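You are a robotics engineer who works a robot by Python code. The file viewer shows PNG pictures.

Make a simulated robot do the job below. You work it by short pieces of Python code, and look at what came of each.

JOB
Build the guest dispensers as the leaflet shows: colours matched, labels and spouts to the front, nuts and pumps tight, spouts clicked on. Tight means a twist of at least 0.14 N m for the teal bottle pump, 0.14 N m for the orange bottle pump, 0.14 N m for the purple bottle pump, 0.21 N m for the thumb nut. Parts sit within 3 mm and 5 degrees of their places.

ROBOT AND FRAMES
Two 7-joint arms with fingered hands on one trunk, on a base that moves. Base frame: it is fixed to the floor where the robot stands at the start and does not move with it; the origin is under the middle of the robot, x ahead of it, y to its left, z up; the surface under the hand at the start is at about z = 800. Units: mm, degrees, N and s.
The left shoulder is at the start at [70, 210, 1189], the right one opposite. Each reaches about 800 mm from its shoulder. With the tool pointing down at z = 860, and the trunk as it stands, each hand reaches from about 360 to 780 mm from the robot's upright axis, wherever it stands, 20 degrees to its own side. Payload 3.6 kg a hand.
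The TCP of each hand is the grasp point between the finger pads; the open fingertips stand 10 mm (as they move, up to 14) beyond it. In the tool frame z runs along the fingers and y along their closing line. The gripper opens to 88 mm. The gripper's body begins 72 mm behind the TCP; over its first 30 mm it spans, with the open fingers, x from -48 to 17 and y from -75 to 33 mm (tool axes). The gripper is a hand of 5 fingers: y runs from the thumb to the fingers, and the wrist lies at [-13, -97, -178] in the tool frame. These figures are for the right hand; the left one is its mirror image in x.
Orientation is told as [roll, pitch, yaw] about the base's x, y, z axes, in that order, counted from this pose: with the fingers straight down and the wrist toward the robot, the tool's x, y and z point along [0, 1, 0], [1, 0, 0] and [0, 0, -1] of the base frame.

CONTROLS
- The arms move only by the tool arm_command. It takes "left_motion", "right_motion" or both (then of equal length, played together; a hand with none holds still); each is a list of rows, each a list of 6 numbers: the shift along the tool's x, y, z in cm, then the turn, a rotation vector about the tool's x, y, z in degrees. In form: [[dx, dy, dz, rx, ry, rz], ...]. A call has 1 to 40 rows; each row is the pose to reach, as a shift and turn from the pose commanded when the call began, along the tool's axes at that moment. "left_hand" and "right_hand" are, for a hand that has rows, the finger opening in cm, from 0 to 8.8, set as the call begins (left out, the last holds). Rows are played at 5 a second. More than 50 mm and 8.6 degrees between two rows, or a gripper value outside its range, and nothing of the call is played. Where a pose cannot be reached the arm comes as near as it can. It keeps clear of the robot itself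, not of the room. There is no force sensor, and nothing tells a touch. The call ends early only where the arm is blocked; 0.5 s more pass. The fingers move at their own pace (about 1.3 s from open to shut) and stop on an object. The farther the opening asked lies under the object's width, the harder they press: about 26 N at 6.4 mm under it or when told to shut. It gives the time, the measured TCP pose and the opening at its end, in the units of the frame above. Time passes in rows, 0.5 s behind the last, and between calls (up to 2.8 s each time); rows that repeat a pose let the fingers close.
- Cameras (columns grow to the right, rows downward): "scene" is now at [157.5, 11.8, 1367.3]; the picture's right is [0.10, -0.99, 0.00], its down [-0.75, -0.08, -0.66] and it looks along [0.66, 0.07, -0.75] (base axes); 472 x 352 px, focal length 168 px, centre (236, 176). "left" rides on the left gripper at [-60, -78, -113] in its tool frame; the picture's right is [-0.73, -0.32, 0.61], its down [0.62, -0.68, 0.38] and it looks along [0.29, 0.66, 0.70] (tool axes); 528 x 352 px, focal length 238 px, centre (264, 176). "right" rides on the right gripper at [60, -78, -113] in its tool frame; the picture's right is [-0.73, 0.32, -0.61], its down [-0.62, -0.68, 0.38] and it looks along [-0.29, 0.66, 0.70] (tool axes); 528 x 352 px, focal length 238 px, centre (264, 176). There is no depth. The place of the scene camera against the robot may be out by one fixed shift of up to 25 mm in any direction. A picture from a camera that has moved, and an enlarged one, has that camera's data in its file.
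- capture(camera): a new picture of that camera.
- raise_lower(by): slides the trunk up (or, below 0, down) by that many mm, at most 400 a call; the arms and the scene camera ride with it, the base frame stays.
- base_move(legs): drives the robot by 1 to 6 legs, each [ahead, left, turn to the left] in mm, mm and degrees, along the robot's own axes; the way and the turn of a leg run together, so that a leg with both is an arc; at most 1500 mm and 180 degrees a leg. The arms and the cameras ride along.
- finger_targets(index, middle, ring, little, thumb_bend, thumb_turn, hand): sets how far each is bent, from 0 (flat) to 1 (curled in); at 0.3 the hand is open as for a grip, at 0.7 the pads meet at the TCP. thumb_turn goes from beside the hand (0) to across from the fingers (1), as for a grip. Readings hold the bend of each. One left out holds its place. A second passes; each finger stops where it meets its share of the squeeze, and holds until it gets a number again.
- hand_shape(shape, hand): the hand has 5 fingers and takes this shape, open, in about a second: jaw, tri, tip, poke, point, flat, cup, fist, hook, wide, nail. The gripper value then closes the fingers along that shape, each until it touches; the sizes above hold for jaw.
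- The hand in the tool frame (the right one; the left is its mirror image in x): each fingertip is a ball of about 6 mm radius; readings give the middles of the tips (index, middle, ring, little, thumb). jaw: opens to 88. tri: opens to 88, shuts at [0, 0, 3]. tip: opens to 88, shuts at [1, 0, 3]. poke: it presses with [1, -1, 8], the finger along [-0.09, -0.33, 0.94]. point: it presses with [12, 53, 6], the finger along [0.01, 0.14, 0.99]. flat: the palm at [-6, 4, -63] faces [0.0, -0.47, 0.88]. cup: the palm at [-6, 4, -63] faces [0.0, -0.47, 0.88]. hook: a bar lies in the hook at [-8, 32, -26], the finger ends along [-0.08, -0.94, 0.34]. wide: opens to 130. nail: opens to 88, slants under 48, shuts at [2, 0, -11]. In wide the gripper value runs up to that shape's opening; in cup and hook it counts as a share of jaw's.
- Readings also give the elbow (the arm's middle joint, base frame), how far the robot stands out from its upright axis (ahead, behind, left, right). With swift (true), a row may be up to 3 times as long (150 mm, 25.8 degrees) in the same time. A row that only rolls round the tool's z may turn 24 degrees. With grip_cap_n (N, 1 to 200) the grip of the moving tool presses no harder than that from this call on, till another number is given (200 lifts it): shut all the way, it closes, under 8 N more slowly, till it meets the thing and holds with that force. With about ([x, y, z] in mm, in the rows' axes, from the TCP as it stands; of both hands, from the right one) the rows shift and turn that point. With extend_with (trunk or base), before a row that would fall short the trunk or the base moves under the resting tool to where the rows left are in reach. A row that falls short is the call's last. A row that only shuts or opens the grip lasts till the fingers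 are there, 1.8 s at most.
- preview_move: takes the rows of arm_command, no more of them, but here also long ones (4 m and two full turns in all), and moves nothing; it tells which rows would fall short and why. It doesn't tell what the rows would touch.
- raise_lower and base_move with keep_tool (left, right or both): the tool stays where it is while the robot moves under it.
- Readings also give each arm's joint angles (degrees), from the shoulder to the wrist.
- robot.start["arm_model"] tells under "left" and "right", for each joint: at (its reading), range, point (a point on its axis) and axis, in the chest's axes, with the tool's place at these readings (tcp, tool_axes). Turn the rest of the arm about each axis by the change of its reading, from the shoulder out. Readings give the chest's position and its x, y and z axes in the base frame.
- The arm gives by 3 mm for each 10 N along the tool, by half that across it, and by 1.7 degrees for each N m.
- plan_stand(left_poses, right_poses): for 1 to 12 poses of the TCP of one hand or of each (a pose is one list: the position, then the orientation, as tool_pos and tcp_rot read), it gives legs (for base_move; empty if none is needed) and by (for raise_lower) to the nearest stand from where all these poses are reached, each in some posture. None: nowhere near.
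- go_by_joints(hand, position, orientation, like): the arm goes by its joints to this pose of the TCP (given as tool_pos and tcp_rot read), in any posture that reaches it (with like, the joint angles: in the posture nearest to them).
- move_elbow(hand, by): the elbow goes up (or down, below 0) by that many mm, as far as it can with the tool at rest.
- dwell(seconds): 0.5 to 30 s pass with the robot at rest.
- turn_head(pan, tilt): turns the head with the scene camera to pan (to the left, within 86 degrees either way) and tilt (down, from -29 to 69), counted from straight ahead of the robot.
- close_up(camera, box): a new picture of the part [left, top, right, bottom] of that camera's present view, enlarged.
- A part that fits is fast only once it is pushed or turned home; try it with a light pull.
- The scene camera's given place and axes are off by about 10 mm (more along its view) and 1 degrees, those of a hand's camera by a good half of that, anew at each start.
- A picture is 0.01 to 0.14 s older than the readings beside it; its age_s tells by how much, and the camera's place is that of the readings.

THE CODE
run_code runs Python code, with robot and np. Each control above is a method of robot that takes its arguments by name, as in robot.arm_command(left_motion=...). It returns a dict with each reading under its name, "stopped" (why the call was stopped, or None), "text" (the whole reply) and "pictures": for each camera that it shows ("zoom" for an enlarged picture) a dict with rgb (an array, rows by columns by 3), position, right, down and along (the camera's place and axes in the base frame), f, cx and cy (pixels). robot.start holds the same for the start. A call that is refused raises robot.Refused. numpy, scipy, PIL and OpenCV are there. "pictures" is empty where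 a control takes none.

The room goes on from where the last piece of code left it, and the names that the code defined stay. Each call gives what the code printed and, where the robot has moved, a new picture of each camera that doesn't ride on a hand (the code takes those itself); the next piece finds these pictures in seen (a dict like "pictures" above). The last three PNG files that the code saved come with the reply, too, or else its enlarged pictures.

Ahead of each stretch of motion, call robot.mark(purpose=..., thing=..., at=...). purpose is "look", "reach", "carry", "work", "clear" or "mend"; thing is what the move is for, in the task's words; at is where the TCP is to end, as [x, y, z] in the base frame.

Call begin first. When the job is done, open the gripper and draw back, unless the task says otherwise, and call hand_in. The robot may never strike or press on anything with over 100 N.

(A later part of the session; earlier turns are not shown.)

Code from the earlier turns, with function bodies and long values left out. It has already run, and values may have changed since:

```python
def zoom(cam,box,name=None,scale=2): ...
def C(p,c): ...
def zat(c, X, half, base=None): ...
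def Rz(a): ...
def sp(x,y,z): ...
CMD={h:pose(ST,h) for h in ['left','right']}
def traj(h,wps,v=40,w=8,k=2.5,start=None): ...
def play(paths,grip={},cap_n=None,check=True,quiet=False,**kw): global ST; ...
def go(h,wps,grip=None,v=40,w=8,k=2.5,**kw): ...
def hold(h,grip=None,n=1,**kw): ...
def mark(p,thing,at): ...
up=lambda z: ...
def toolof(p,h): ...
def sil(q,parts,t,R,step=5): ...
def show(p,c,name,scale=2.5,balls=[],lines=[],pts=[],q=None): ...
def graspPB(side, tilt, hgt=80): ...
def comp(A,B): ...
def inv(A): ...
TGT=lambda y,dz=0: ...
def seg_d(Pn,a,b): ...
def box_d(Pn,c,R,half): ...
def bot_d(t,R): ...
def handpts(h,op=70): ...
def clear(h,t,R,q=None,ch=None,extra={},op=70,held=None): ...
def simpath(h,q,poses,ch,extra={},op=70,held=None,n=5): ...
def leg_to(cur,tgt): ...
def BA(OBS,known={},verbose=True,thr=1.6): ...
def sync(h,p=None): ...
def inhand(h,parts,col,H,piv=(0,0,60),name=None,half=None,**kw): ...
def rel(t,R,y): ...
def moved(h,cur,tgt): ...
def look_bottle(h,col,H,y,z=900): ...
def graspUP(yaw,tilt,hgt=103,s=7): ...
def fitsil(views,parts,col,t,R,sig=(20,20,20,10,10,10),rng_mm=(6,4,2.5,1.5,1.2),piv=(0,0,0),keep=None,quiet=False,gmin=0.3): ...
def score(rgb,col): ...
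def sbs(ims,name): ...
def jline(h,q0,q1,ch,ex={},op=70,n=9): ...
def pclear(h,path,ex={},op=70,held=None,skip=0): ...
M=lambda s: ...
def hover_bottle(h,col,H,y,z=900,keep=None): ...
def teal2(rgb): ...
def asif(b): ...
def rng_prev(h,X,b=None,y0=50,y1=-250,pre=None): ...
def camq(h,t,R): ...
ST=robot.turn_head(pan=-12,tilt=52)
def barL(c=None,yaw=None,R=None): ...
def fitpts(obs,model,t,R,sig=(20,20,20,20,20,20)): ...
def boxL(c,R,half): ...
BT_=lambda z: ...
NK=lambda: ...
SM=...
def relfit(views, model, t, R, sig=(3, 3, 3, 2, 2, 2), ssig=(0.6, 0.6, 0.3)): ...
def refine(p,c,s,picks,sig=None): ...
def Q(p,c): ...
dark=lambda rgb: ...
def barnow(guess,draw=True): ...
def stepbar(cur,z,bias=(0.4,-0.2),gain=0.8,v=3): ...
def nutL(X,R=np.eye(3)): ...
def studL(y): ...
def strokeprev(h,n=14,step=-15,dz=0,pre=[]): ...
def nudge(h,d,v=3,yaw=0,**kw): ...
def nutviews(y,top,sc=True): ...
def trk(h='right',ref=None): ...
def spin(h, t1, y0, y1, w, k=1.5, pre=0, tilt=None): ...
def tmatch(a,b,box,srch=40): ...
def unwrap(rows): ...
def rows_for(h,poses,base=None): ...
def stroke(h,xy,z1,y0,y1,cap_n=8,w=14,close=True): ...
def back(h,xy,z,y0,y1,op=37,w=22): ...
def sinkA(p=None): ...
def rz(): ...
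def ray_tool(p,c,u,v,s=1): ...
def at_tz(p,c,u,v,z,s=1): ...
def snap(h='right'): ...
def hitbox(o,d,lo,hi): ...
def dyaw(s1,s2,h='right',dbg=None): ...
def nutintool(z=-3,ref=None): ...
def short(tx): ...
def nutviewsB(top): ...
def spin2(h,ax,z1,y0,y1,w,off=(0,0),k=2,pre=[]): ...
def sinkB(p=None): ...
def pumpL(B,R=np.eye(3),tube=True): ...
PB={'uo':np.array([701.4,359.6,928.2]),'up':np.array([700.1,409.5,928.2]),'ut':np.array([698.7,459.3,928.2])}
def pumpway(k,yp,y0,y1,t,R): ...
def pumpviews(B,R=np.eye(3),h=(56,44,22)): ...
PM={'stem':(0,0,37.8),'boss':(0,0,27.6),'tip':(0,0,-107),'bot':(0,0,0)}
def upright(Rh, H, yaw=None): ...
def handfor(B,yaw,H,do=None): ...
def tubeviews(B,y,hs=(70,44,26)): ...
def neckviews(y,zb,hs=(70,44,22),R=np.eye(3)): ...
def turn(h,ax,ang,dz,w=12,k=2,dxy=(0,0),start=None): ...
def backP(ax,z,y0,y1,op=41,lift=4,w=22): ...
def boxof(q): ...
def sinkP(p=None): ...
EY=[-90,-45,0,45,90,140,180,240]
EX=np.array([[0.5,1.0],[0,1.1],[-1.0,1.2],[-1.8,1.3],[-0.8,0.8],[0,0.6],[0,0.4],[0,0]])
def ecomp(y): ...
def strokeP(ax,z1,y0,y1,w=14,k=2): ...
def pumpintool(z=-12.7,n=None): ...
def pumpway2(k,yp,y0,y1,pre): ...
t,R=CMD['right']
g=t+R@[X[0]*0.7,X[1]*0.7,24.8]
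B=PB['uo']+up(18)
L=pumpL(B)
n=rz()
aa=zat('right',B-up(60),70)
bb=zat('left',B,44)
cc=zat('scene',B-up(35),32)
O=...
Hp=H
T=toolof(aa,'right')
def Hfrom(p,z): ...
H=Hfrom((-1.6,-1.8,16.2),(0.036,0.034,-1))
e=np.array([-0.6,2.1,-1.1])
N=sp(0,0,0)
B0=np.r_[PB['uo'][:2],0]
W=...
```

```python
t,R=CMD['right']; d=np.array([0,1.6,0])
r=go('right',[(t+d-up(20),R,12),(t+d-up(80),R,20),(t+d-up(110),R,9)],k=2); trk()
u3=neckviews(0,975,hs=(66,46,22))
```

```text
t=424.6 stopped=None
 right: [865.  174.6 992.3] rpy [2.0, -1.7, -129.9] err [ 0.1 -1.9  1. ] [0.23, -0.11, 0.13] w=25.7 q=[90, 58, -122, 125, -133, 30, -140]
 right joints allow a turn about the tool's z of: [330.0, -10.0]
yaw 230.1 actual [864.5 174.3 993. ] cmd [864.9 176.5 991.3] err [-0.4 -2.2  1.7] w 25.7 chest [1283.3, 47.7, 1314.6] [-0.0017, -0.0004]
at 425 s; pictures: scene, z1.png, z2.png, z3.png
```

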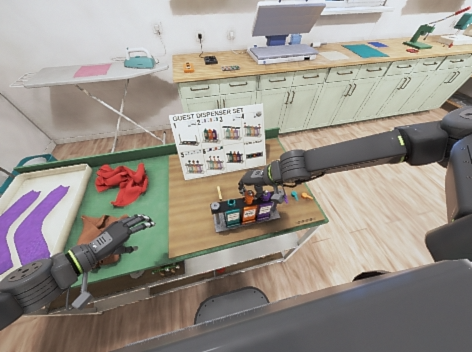

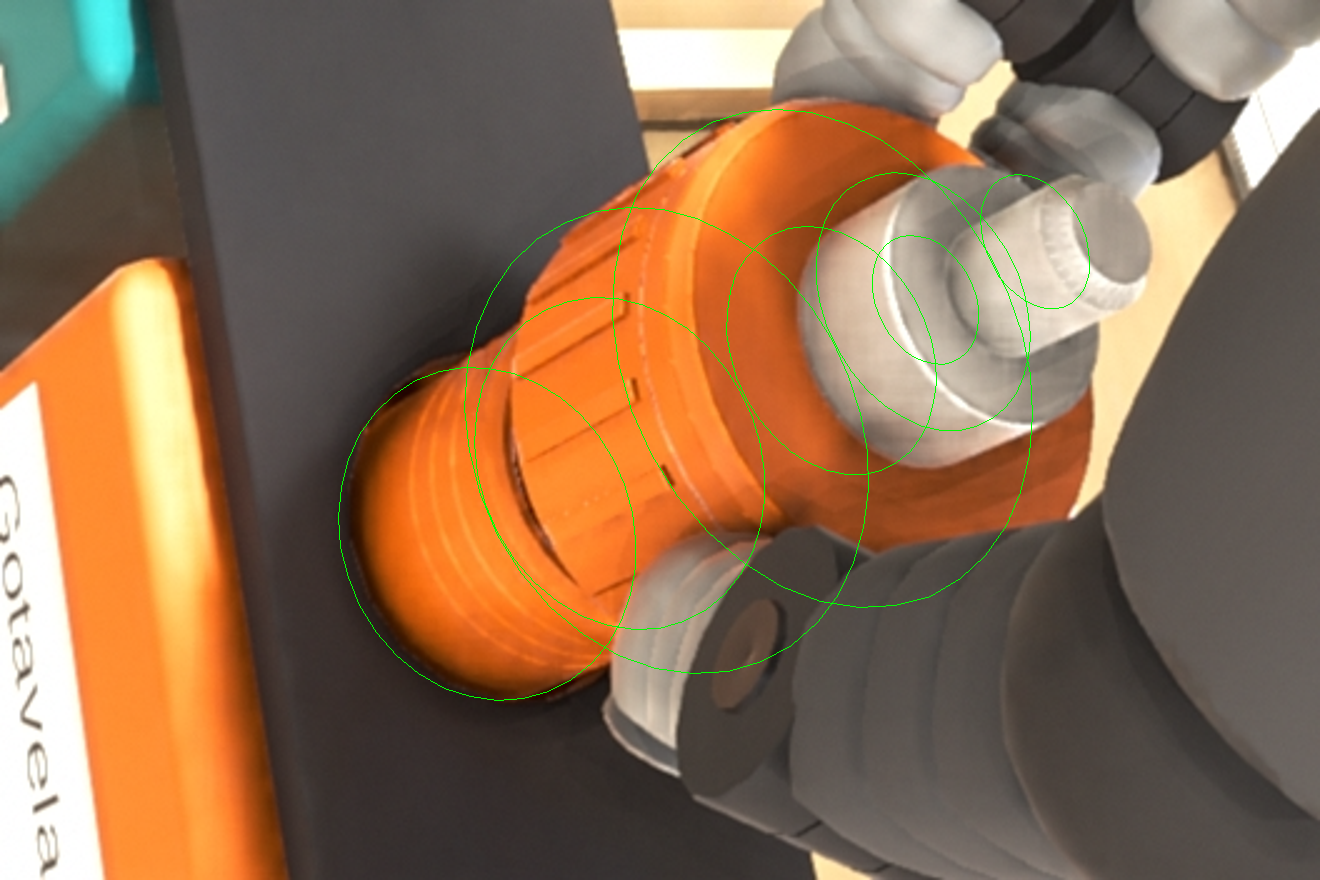

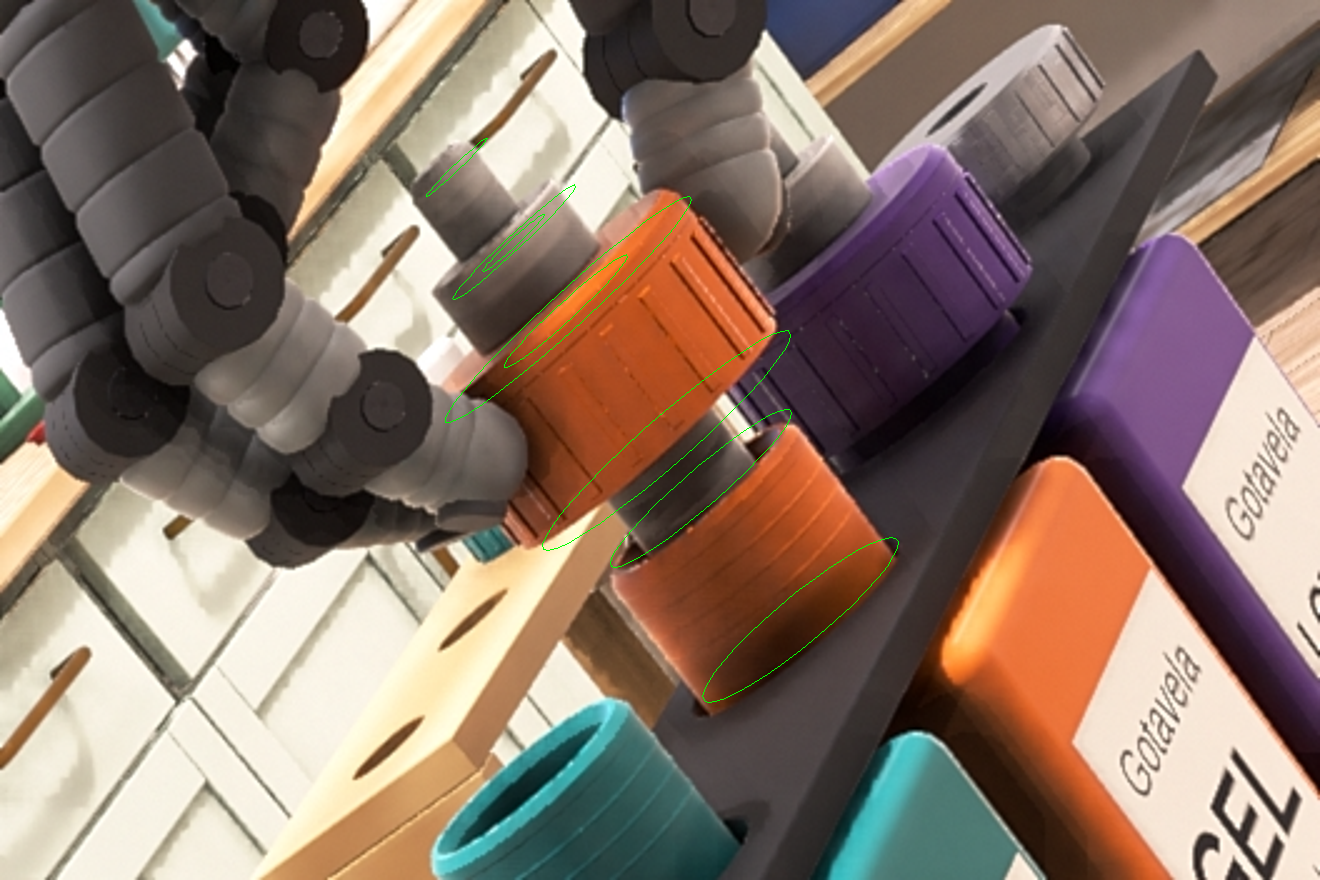

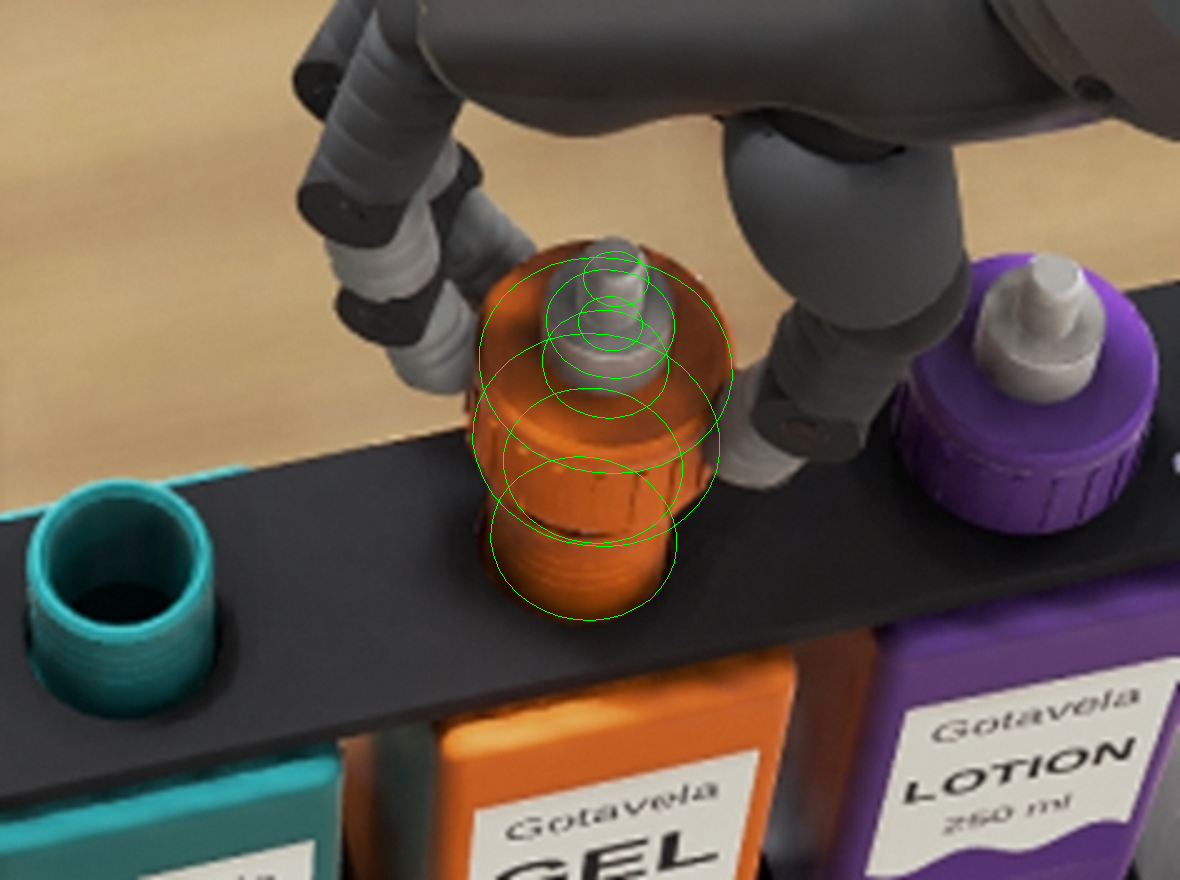

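```python
for y in (-62,0,62): SM['b%d'%y]=(0,y,949.3)
O=relfit([(u3[0],'right',2.5,{'boss':(993,295),'stem':(1113,232)},{'b0':(492,530)},0.4),(u3[1],'left',2.5,{'stem':(441,166),'bot':(651,435)},{'n0':(706,501)},0.7),(u3[2],'scene',2.5,{'stem':(614,260),'boss':(609,305)},{'b0':(577,540)},0.5)],PM,sp(0,0,976),np.eye(3),sig=(3,3,3,1,1,.1),ssig=(1,1,.3))
```

```text
max res 1.4 stand shift [0.26, -0.42, -0.0] | obj in stand [-1.25, 1.16, 977.94] [0.34, -0.73, -1.65] sd [0.6, 0.64, 0.3, 0.78, 0.57, 0.1]
at 425 s; pictures: none, as the robot has not moved
```

```python
t,R=CMD['right']; d=np.array([1.2,-0.6,0])
r=go('right',[(t+d-up(5),R,4),(t+d-up(12),R,4),(t+d-up(18.3),R,2.5)],k=1.5); trk()
u4=neckviews(0,959.6,hs=(60,44,22))
```

```text
t=427.1 stopped=None
 right: [867.6 172.7 974.3] rpy [2.0, -1.8, -129.9] err [ 1.5 -3.2  1.3] [0.15, -0.05, 0.13] w=25.8 q=[86, 57, -121, 123, -137, 29, -139]
 right joints allow a turn about the tool's z of: [330.0, -10.0]
yaw 230.1 actual [866.5 172.8 974.2] cmd [866.1 175.9 973. ] err [ 0.4 -3.2  1.2] w 25.8 chest [1283.4, 47.4, 1314.6] [-0.0016, -0.0006]
at 427 s; pictures: scene, z1.png, z2.png, z3.png
```

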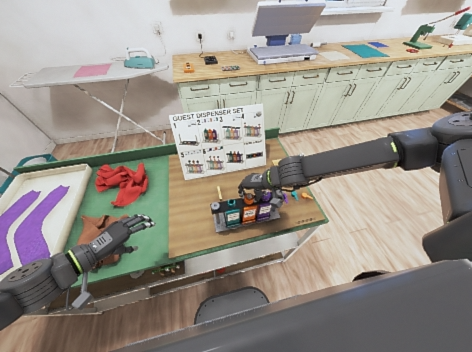

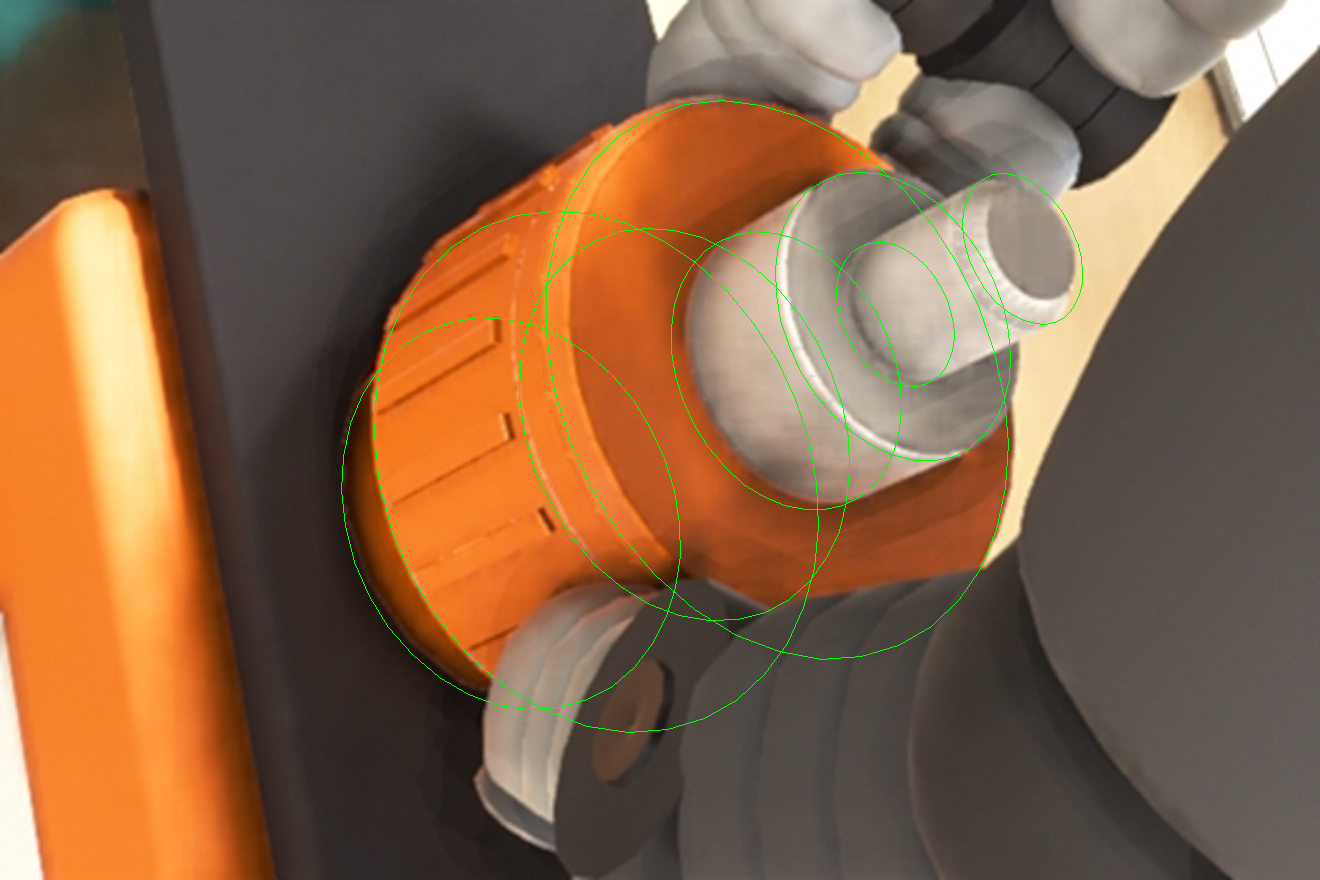

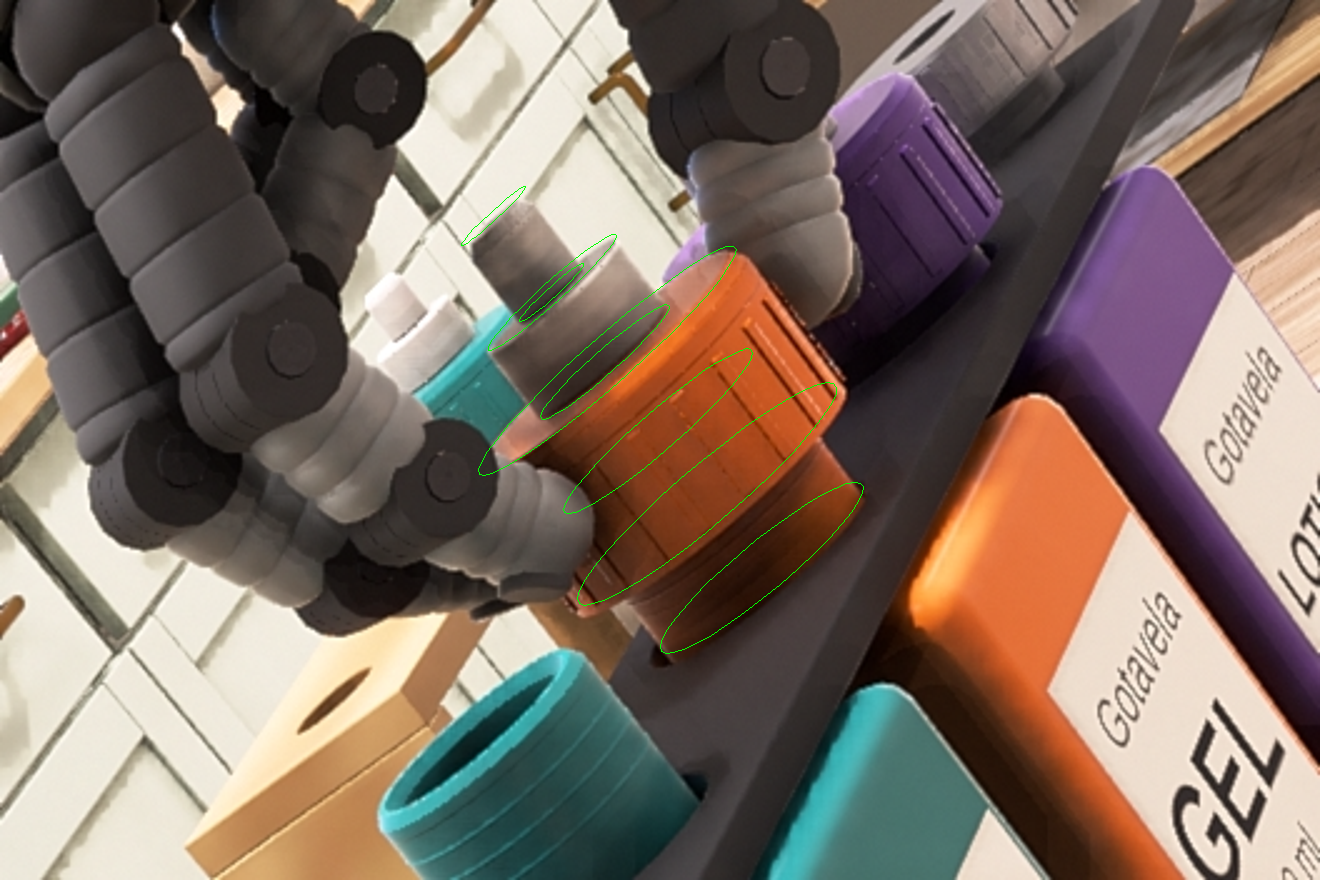

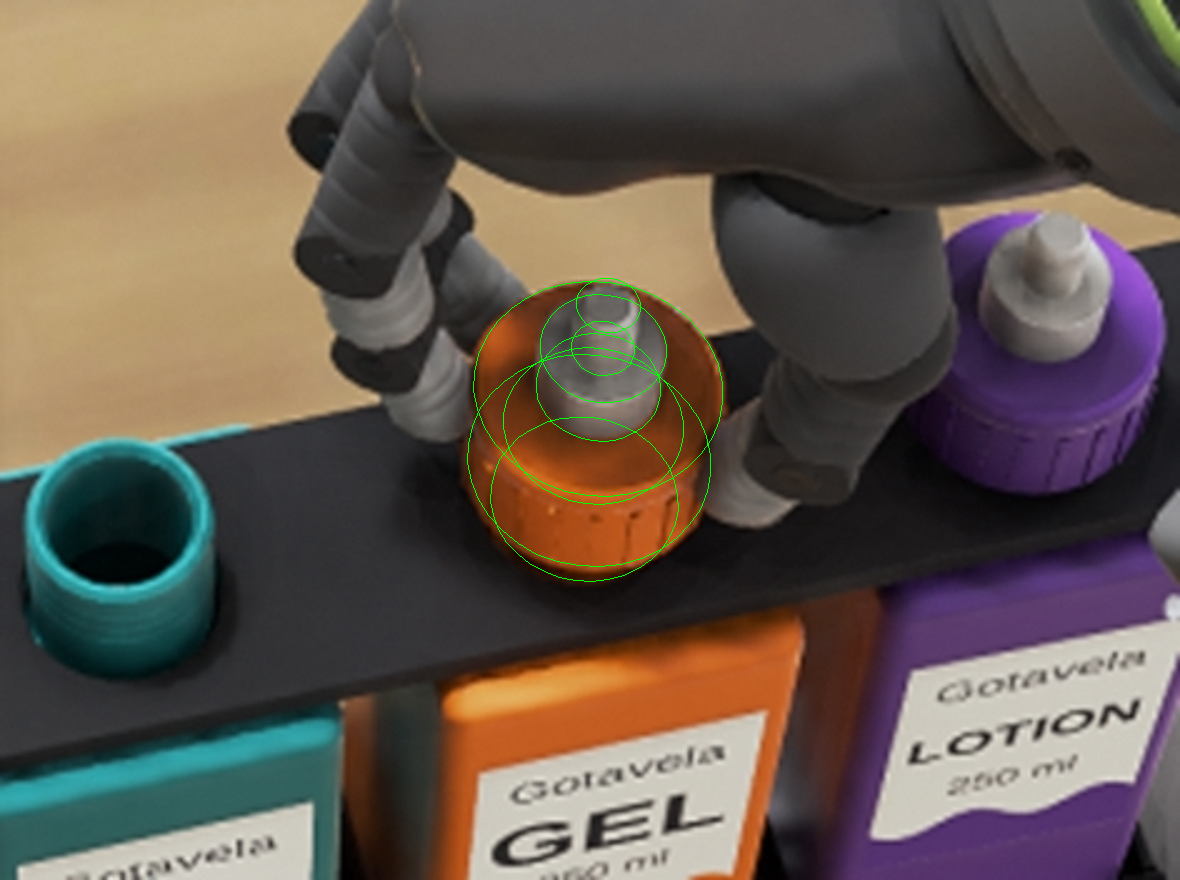

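```python
EX=EX*0.7
def turnP(ax,y0,y1,dz,pre_dz=0,w=13):
    t0,R0_=CMD['right']; ang=y1-y0; n=int(np.ceil(abs(ang)/25)); A=np.r_[ax[0],ax[1],0]
    wps=([(t0+up(pre_dz),R0_,1.5)] if pre_dz else [])+[(A+Rz(ang*i/n)@(t0-A)+up(pre_dz+dz*i/n)+ecomp(y0+ang*i/n),Rz(ang*i/n)@R0_) for i in range(1,n+1)]
    r=play({'right':traj('right',wps,40,w,2)},quiet=True); assert r and not r['stopped']; print('tips',ST['right_fingertips'][0],ST['right_fingertips'][1],ST['right_fingertips'][4],ST['right_gripper_width']); return r
t,R=CMD['right']; AXP=(t+R@H[0])[:2]; print(AXP)
SK=dict(ref=u4[1],box=boxof(u4[1]),tp=(470,200,680,420),tr=(960,380,1200,700),ppm=10.0)
mark('work','orange bottle pump',sp(0,0,968)); m0=rz()
turnP(AXP,230,-68,-2.3,pre_dz=-0.9); trk(); m1=rz(); sbs([show(m0,'right','t.png',1.5),show(m1,'right','t.png',1.5)],'z1.png')
assert ST['right_gripper_width']>22
AXP=(865.0,176.9); backP(AXP,970.4,-68,230); trk(); k,p=sinkP(); show(p,'left','z2.png'); n=rz(); show(n,'right','z3.png')
```

```text
[866.2 177.5]
tips [7.5, 17.9, 3.7] [-6.7, 17.3, 3.7] [-1.0, -21.1, 2.0] 25.5
yaw 291.8 actual [866.6 173.6 971.9] cmd [867.7 177.5 969.8] err [-1.2 -3.8  2.1] w 25.5 chest [1281.4, 45.5, 1310.4] [-0.0027, -0.0012]
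yaw 230.0 actual [865.5 174.8 971.5] cmd [865.  176.9 970.4] err [ 0.5 -2.1  1.1] w 40.9 chest [1282.9, 47.3, 1313.1] [-0.0018, -0.0004]
sunk 2.22 mm, side -0.39 ref [ -3.1 -10. ] scores 0.93 0.98
at 438 s; pictures: scene, z1.png, z2.png, z3.png
```

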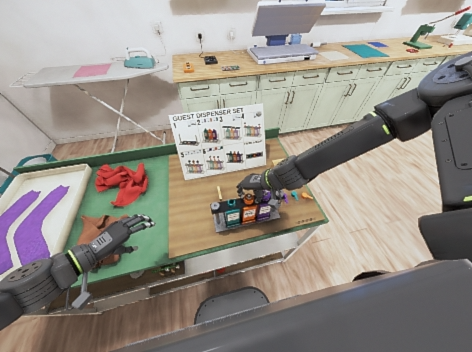

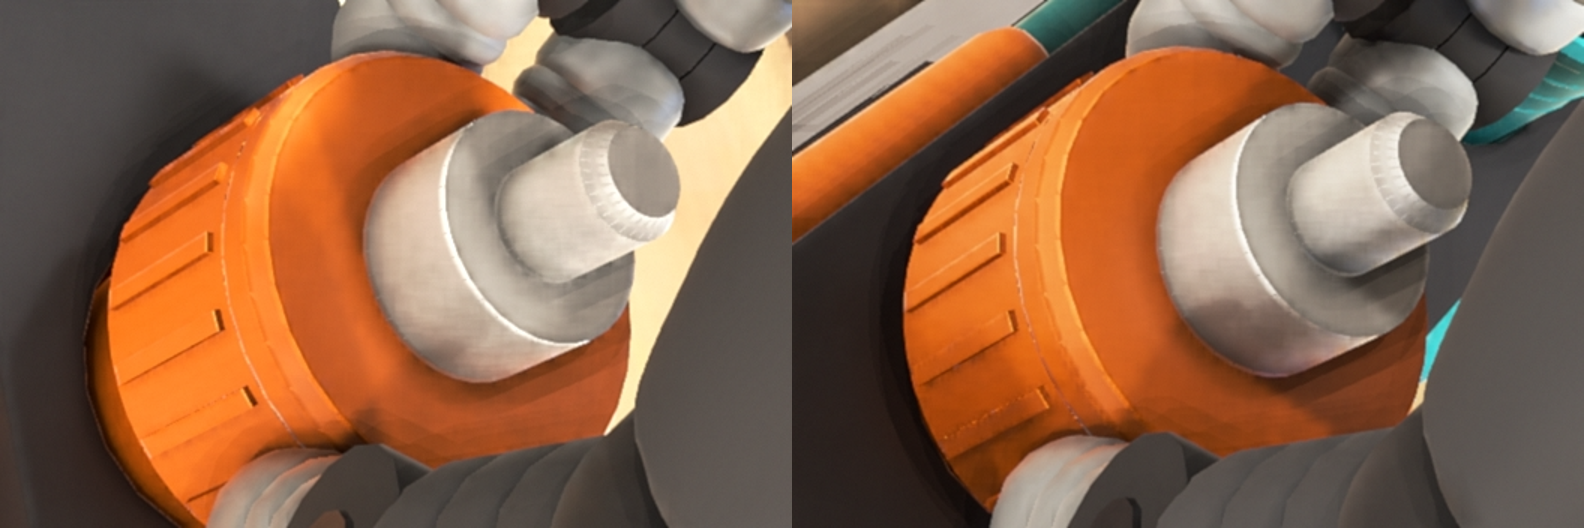

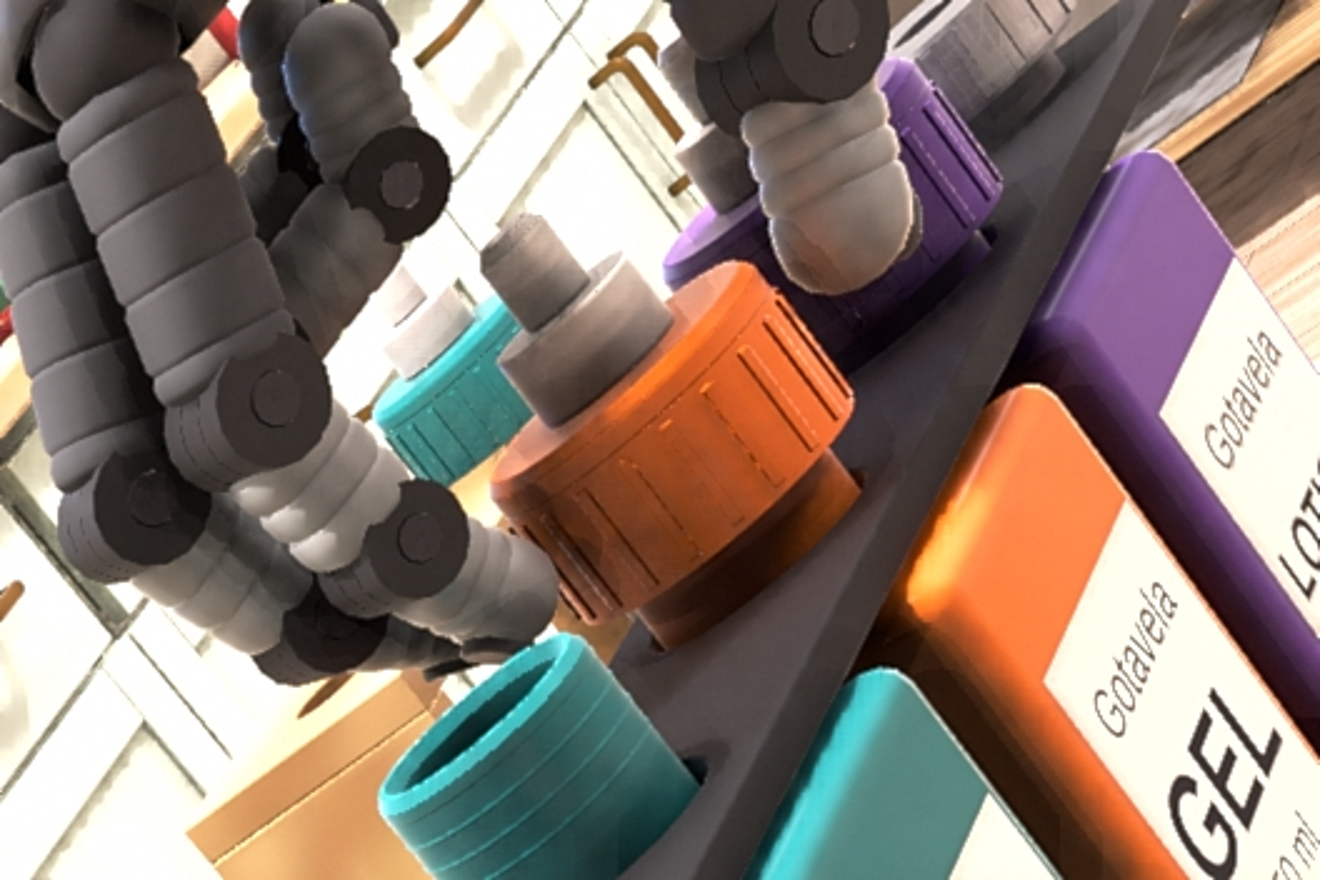

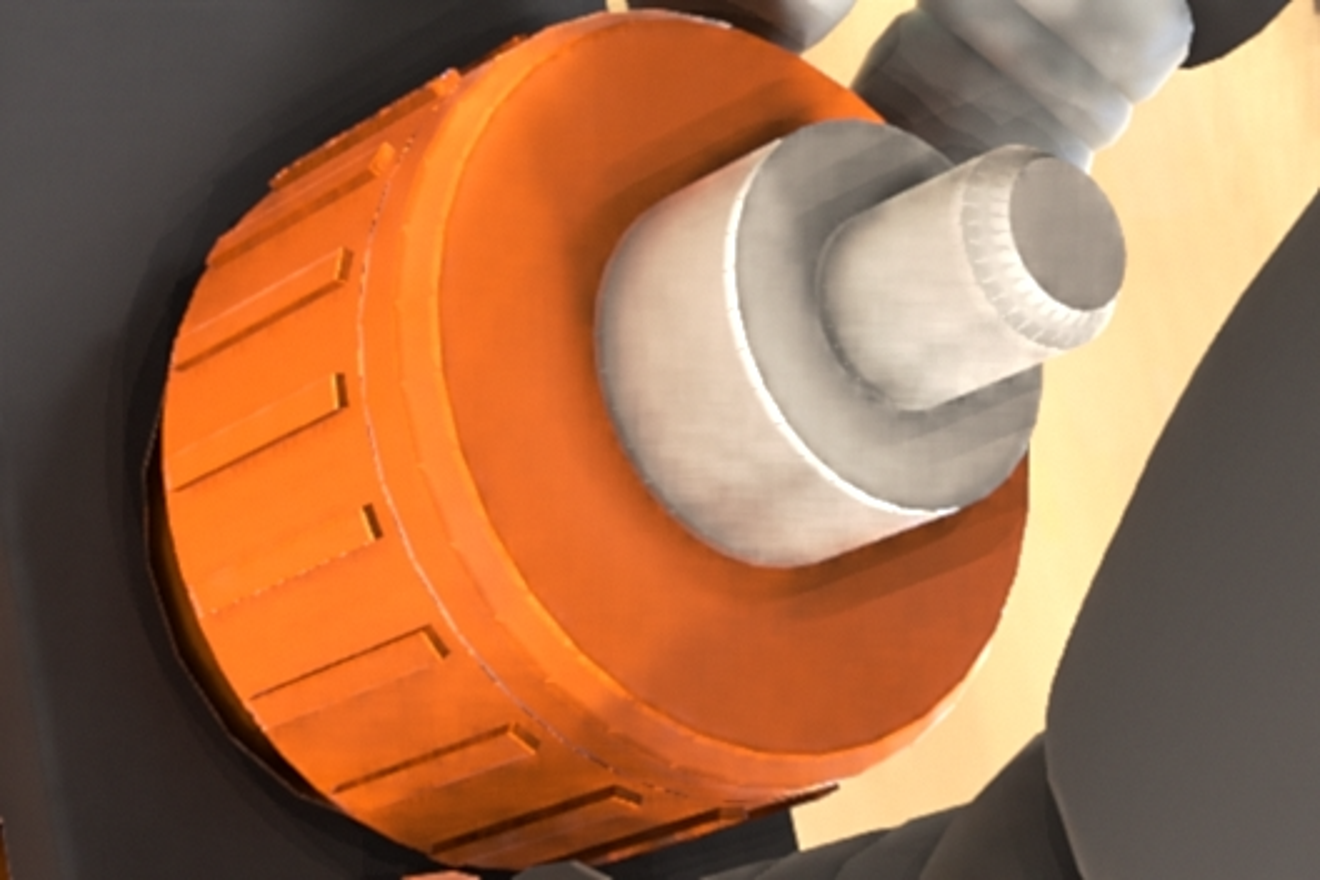

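```python
print(SK['box'],SK['tp'],SK['tr'],SK['ppm'],AXP, EY, EX)
k,p=sinkP()
a=rz(); show(a,'right','z1.png'); show(p,'left','z2.png')
```

```text
[306, 37, 394, 96] (470, 200, 680, 420) (960, 380, 1200, 700) 10.0 (865.0, 176.9) [-90, -45, 0, 45, 90, 140, 180, 240] [[ 0.3  0.7]
 [ 0.   0.8]
 [-0.7  0.8]
 [-1.3  0.9]
 [-0.6  0.6]
 [ 0.   0.4]
 [ 0.   0.3]
 [ 0.   0. ]]
sunk 2.21 mm, side -0.38 ref [-3.1 -9.9] scores 0.93 0.99
at 438 s; pictures: z1.png, z2.png
```

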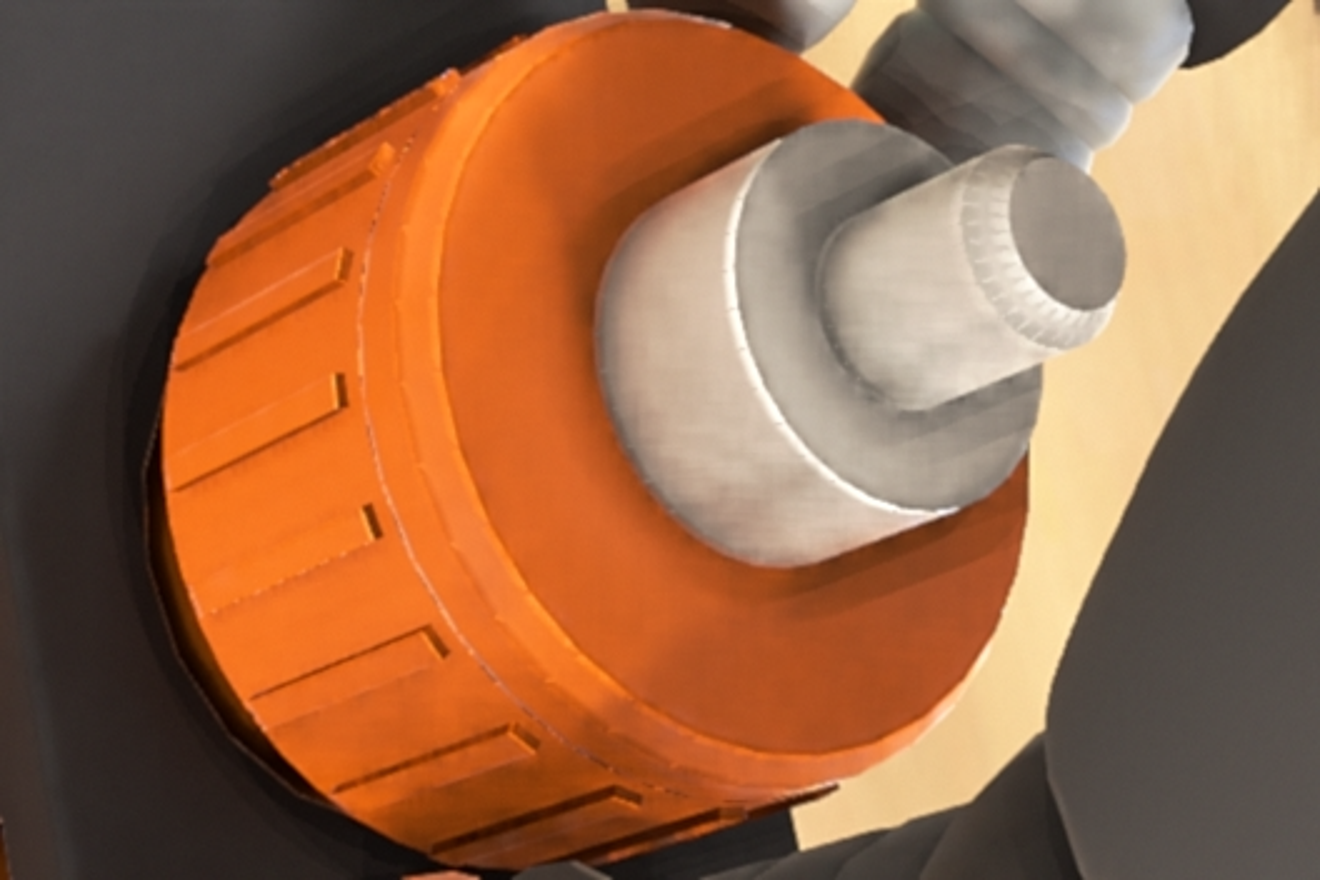

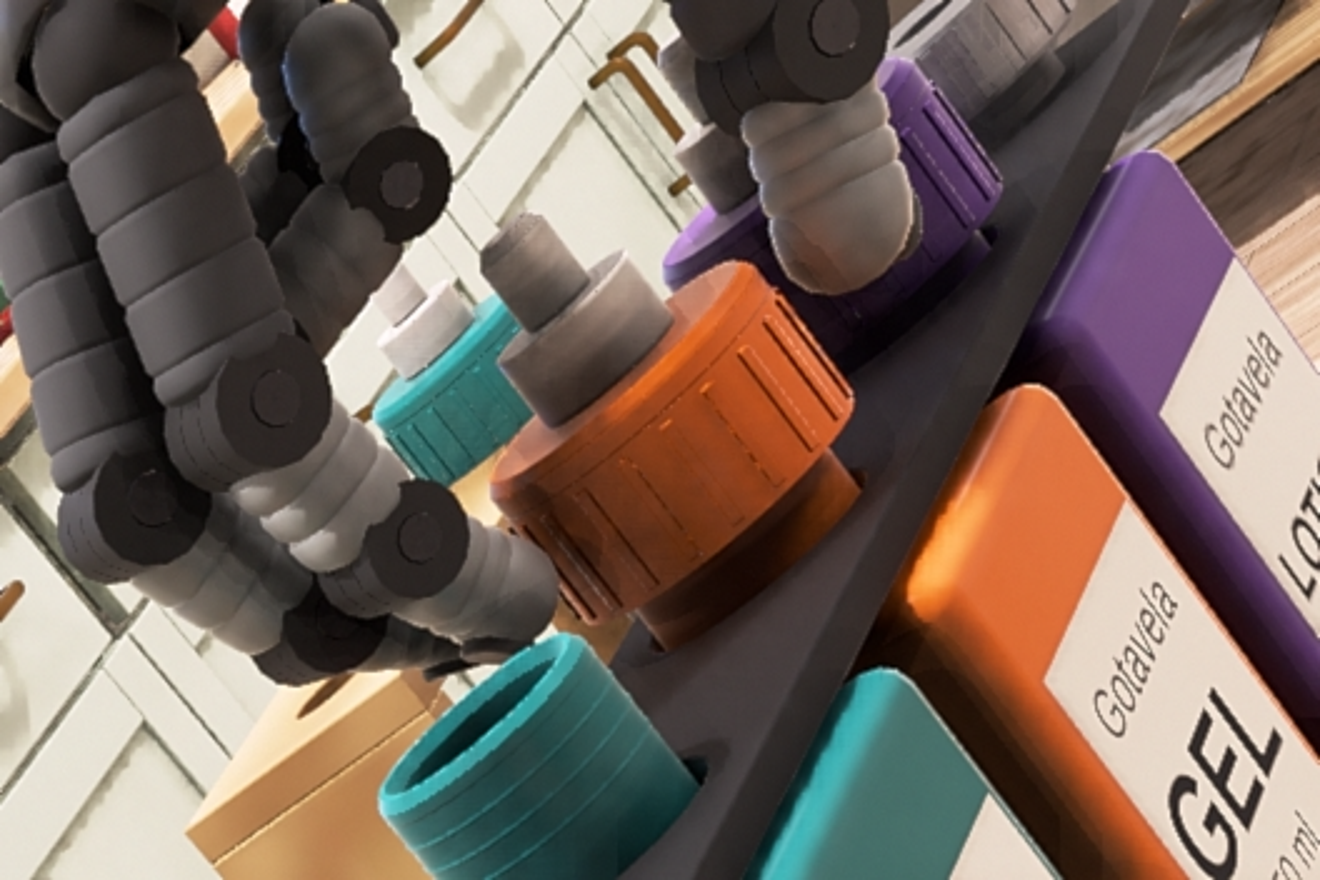

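```python
z=CMD['right'][0][2]
mark('work','orange bottle pump',[865.5,174.8,z-2.5+1.1])
hold('right',0,1,cap_n=8,quiet=True); print(ST['right_gripper_width'],ST['right_fingertips'])
n0=rz(); k,p=sinkP()
show(n0,'right','z1.png'); show(p,'left','z2.png')
```

```text
26.3 [[6.4, 18.7, 3.6], [-7.2, 18.4, 3.0], [-21.2, -6.3, -50.4], [-30.4, -6.6, -55.7], [-0.4, -20.8, 1.6]]
sunk 2.10 mm, side 0.36 ref [  2.8 -19.6] scores 0.92 0.99
at 439 s; pictures: scene, z1.png, z2.png
```

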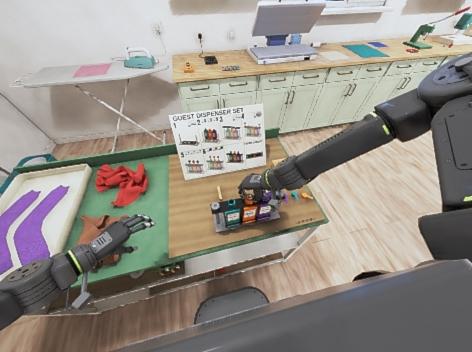

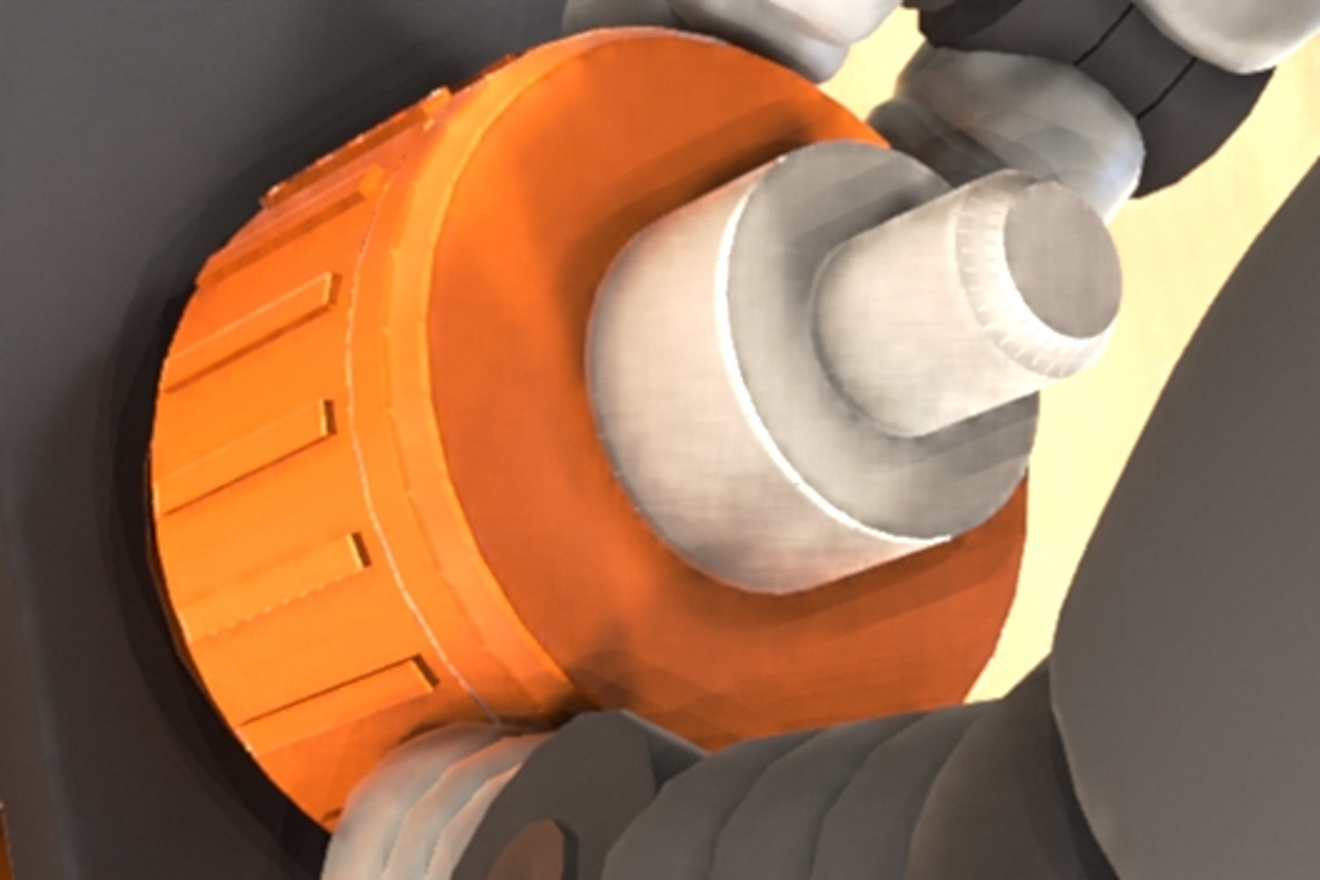

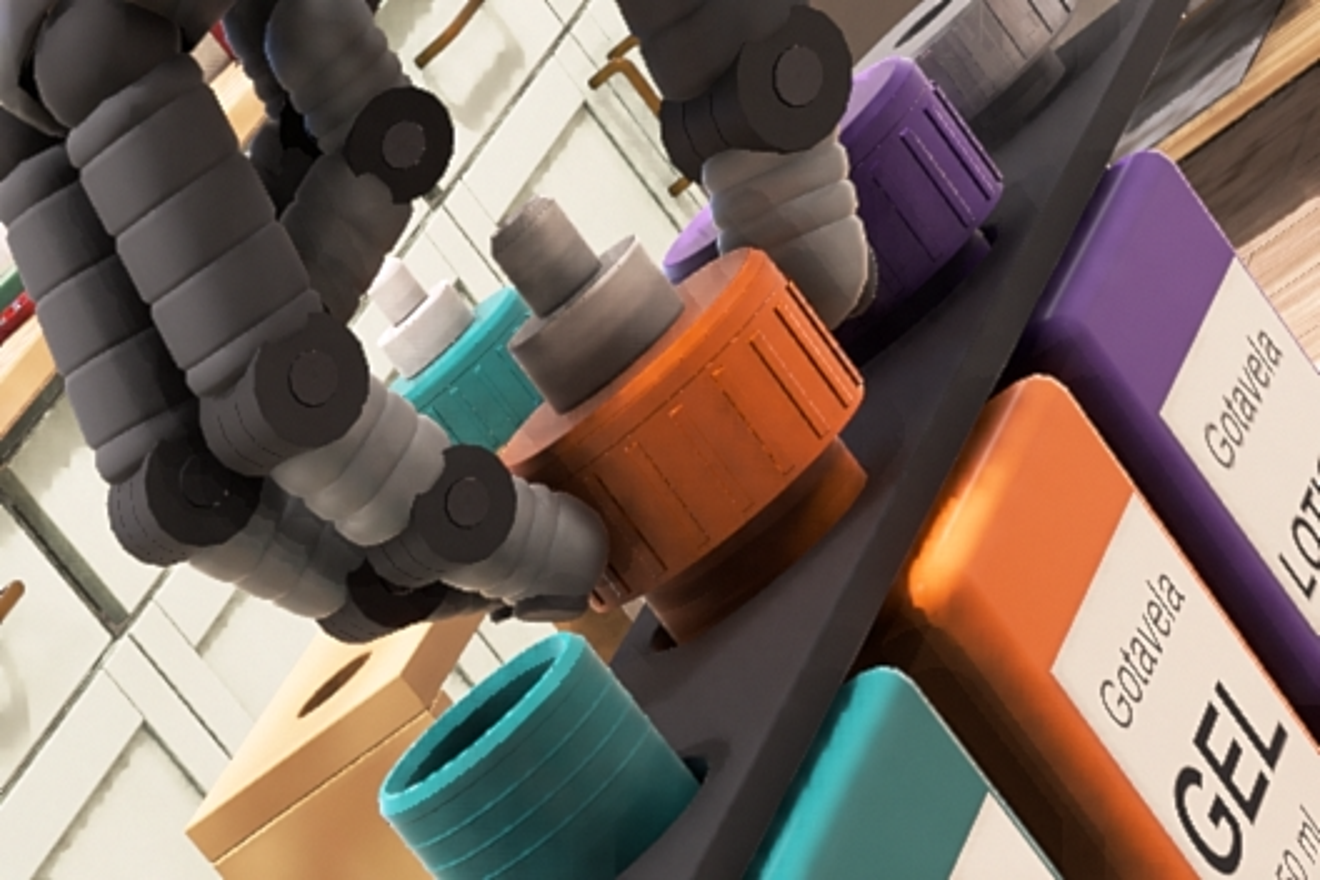

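```python
z=CMD['right'][0][2]
strokeP(AXP,z-2.5,230,-68)
n1=rz(); p=zoom('left',SK['box'])
show(n1,'right','z1.png'); show(p,'left','z2.png')
```

```text
tips [8.4, 18.5, 2.4] [-6.3, 16.9, 2.8] [0.3, -20.1, 1.9] 26.9
at 445 s; pictures: scene, z1.png, z2.png
```

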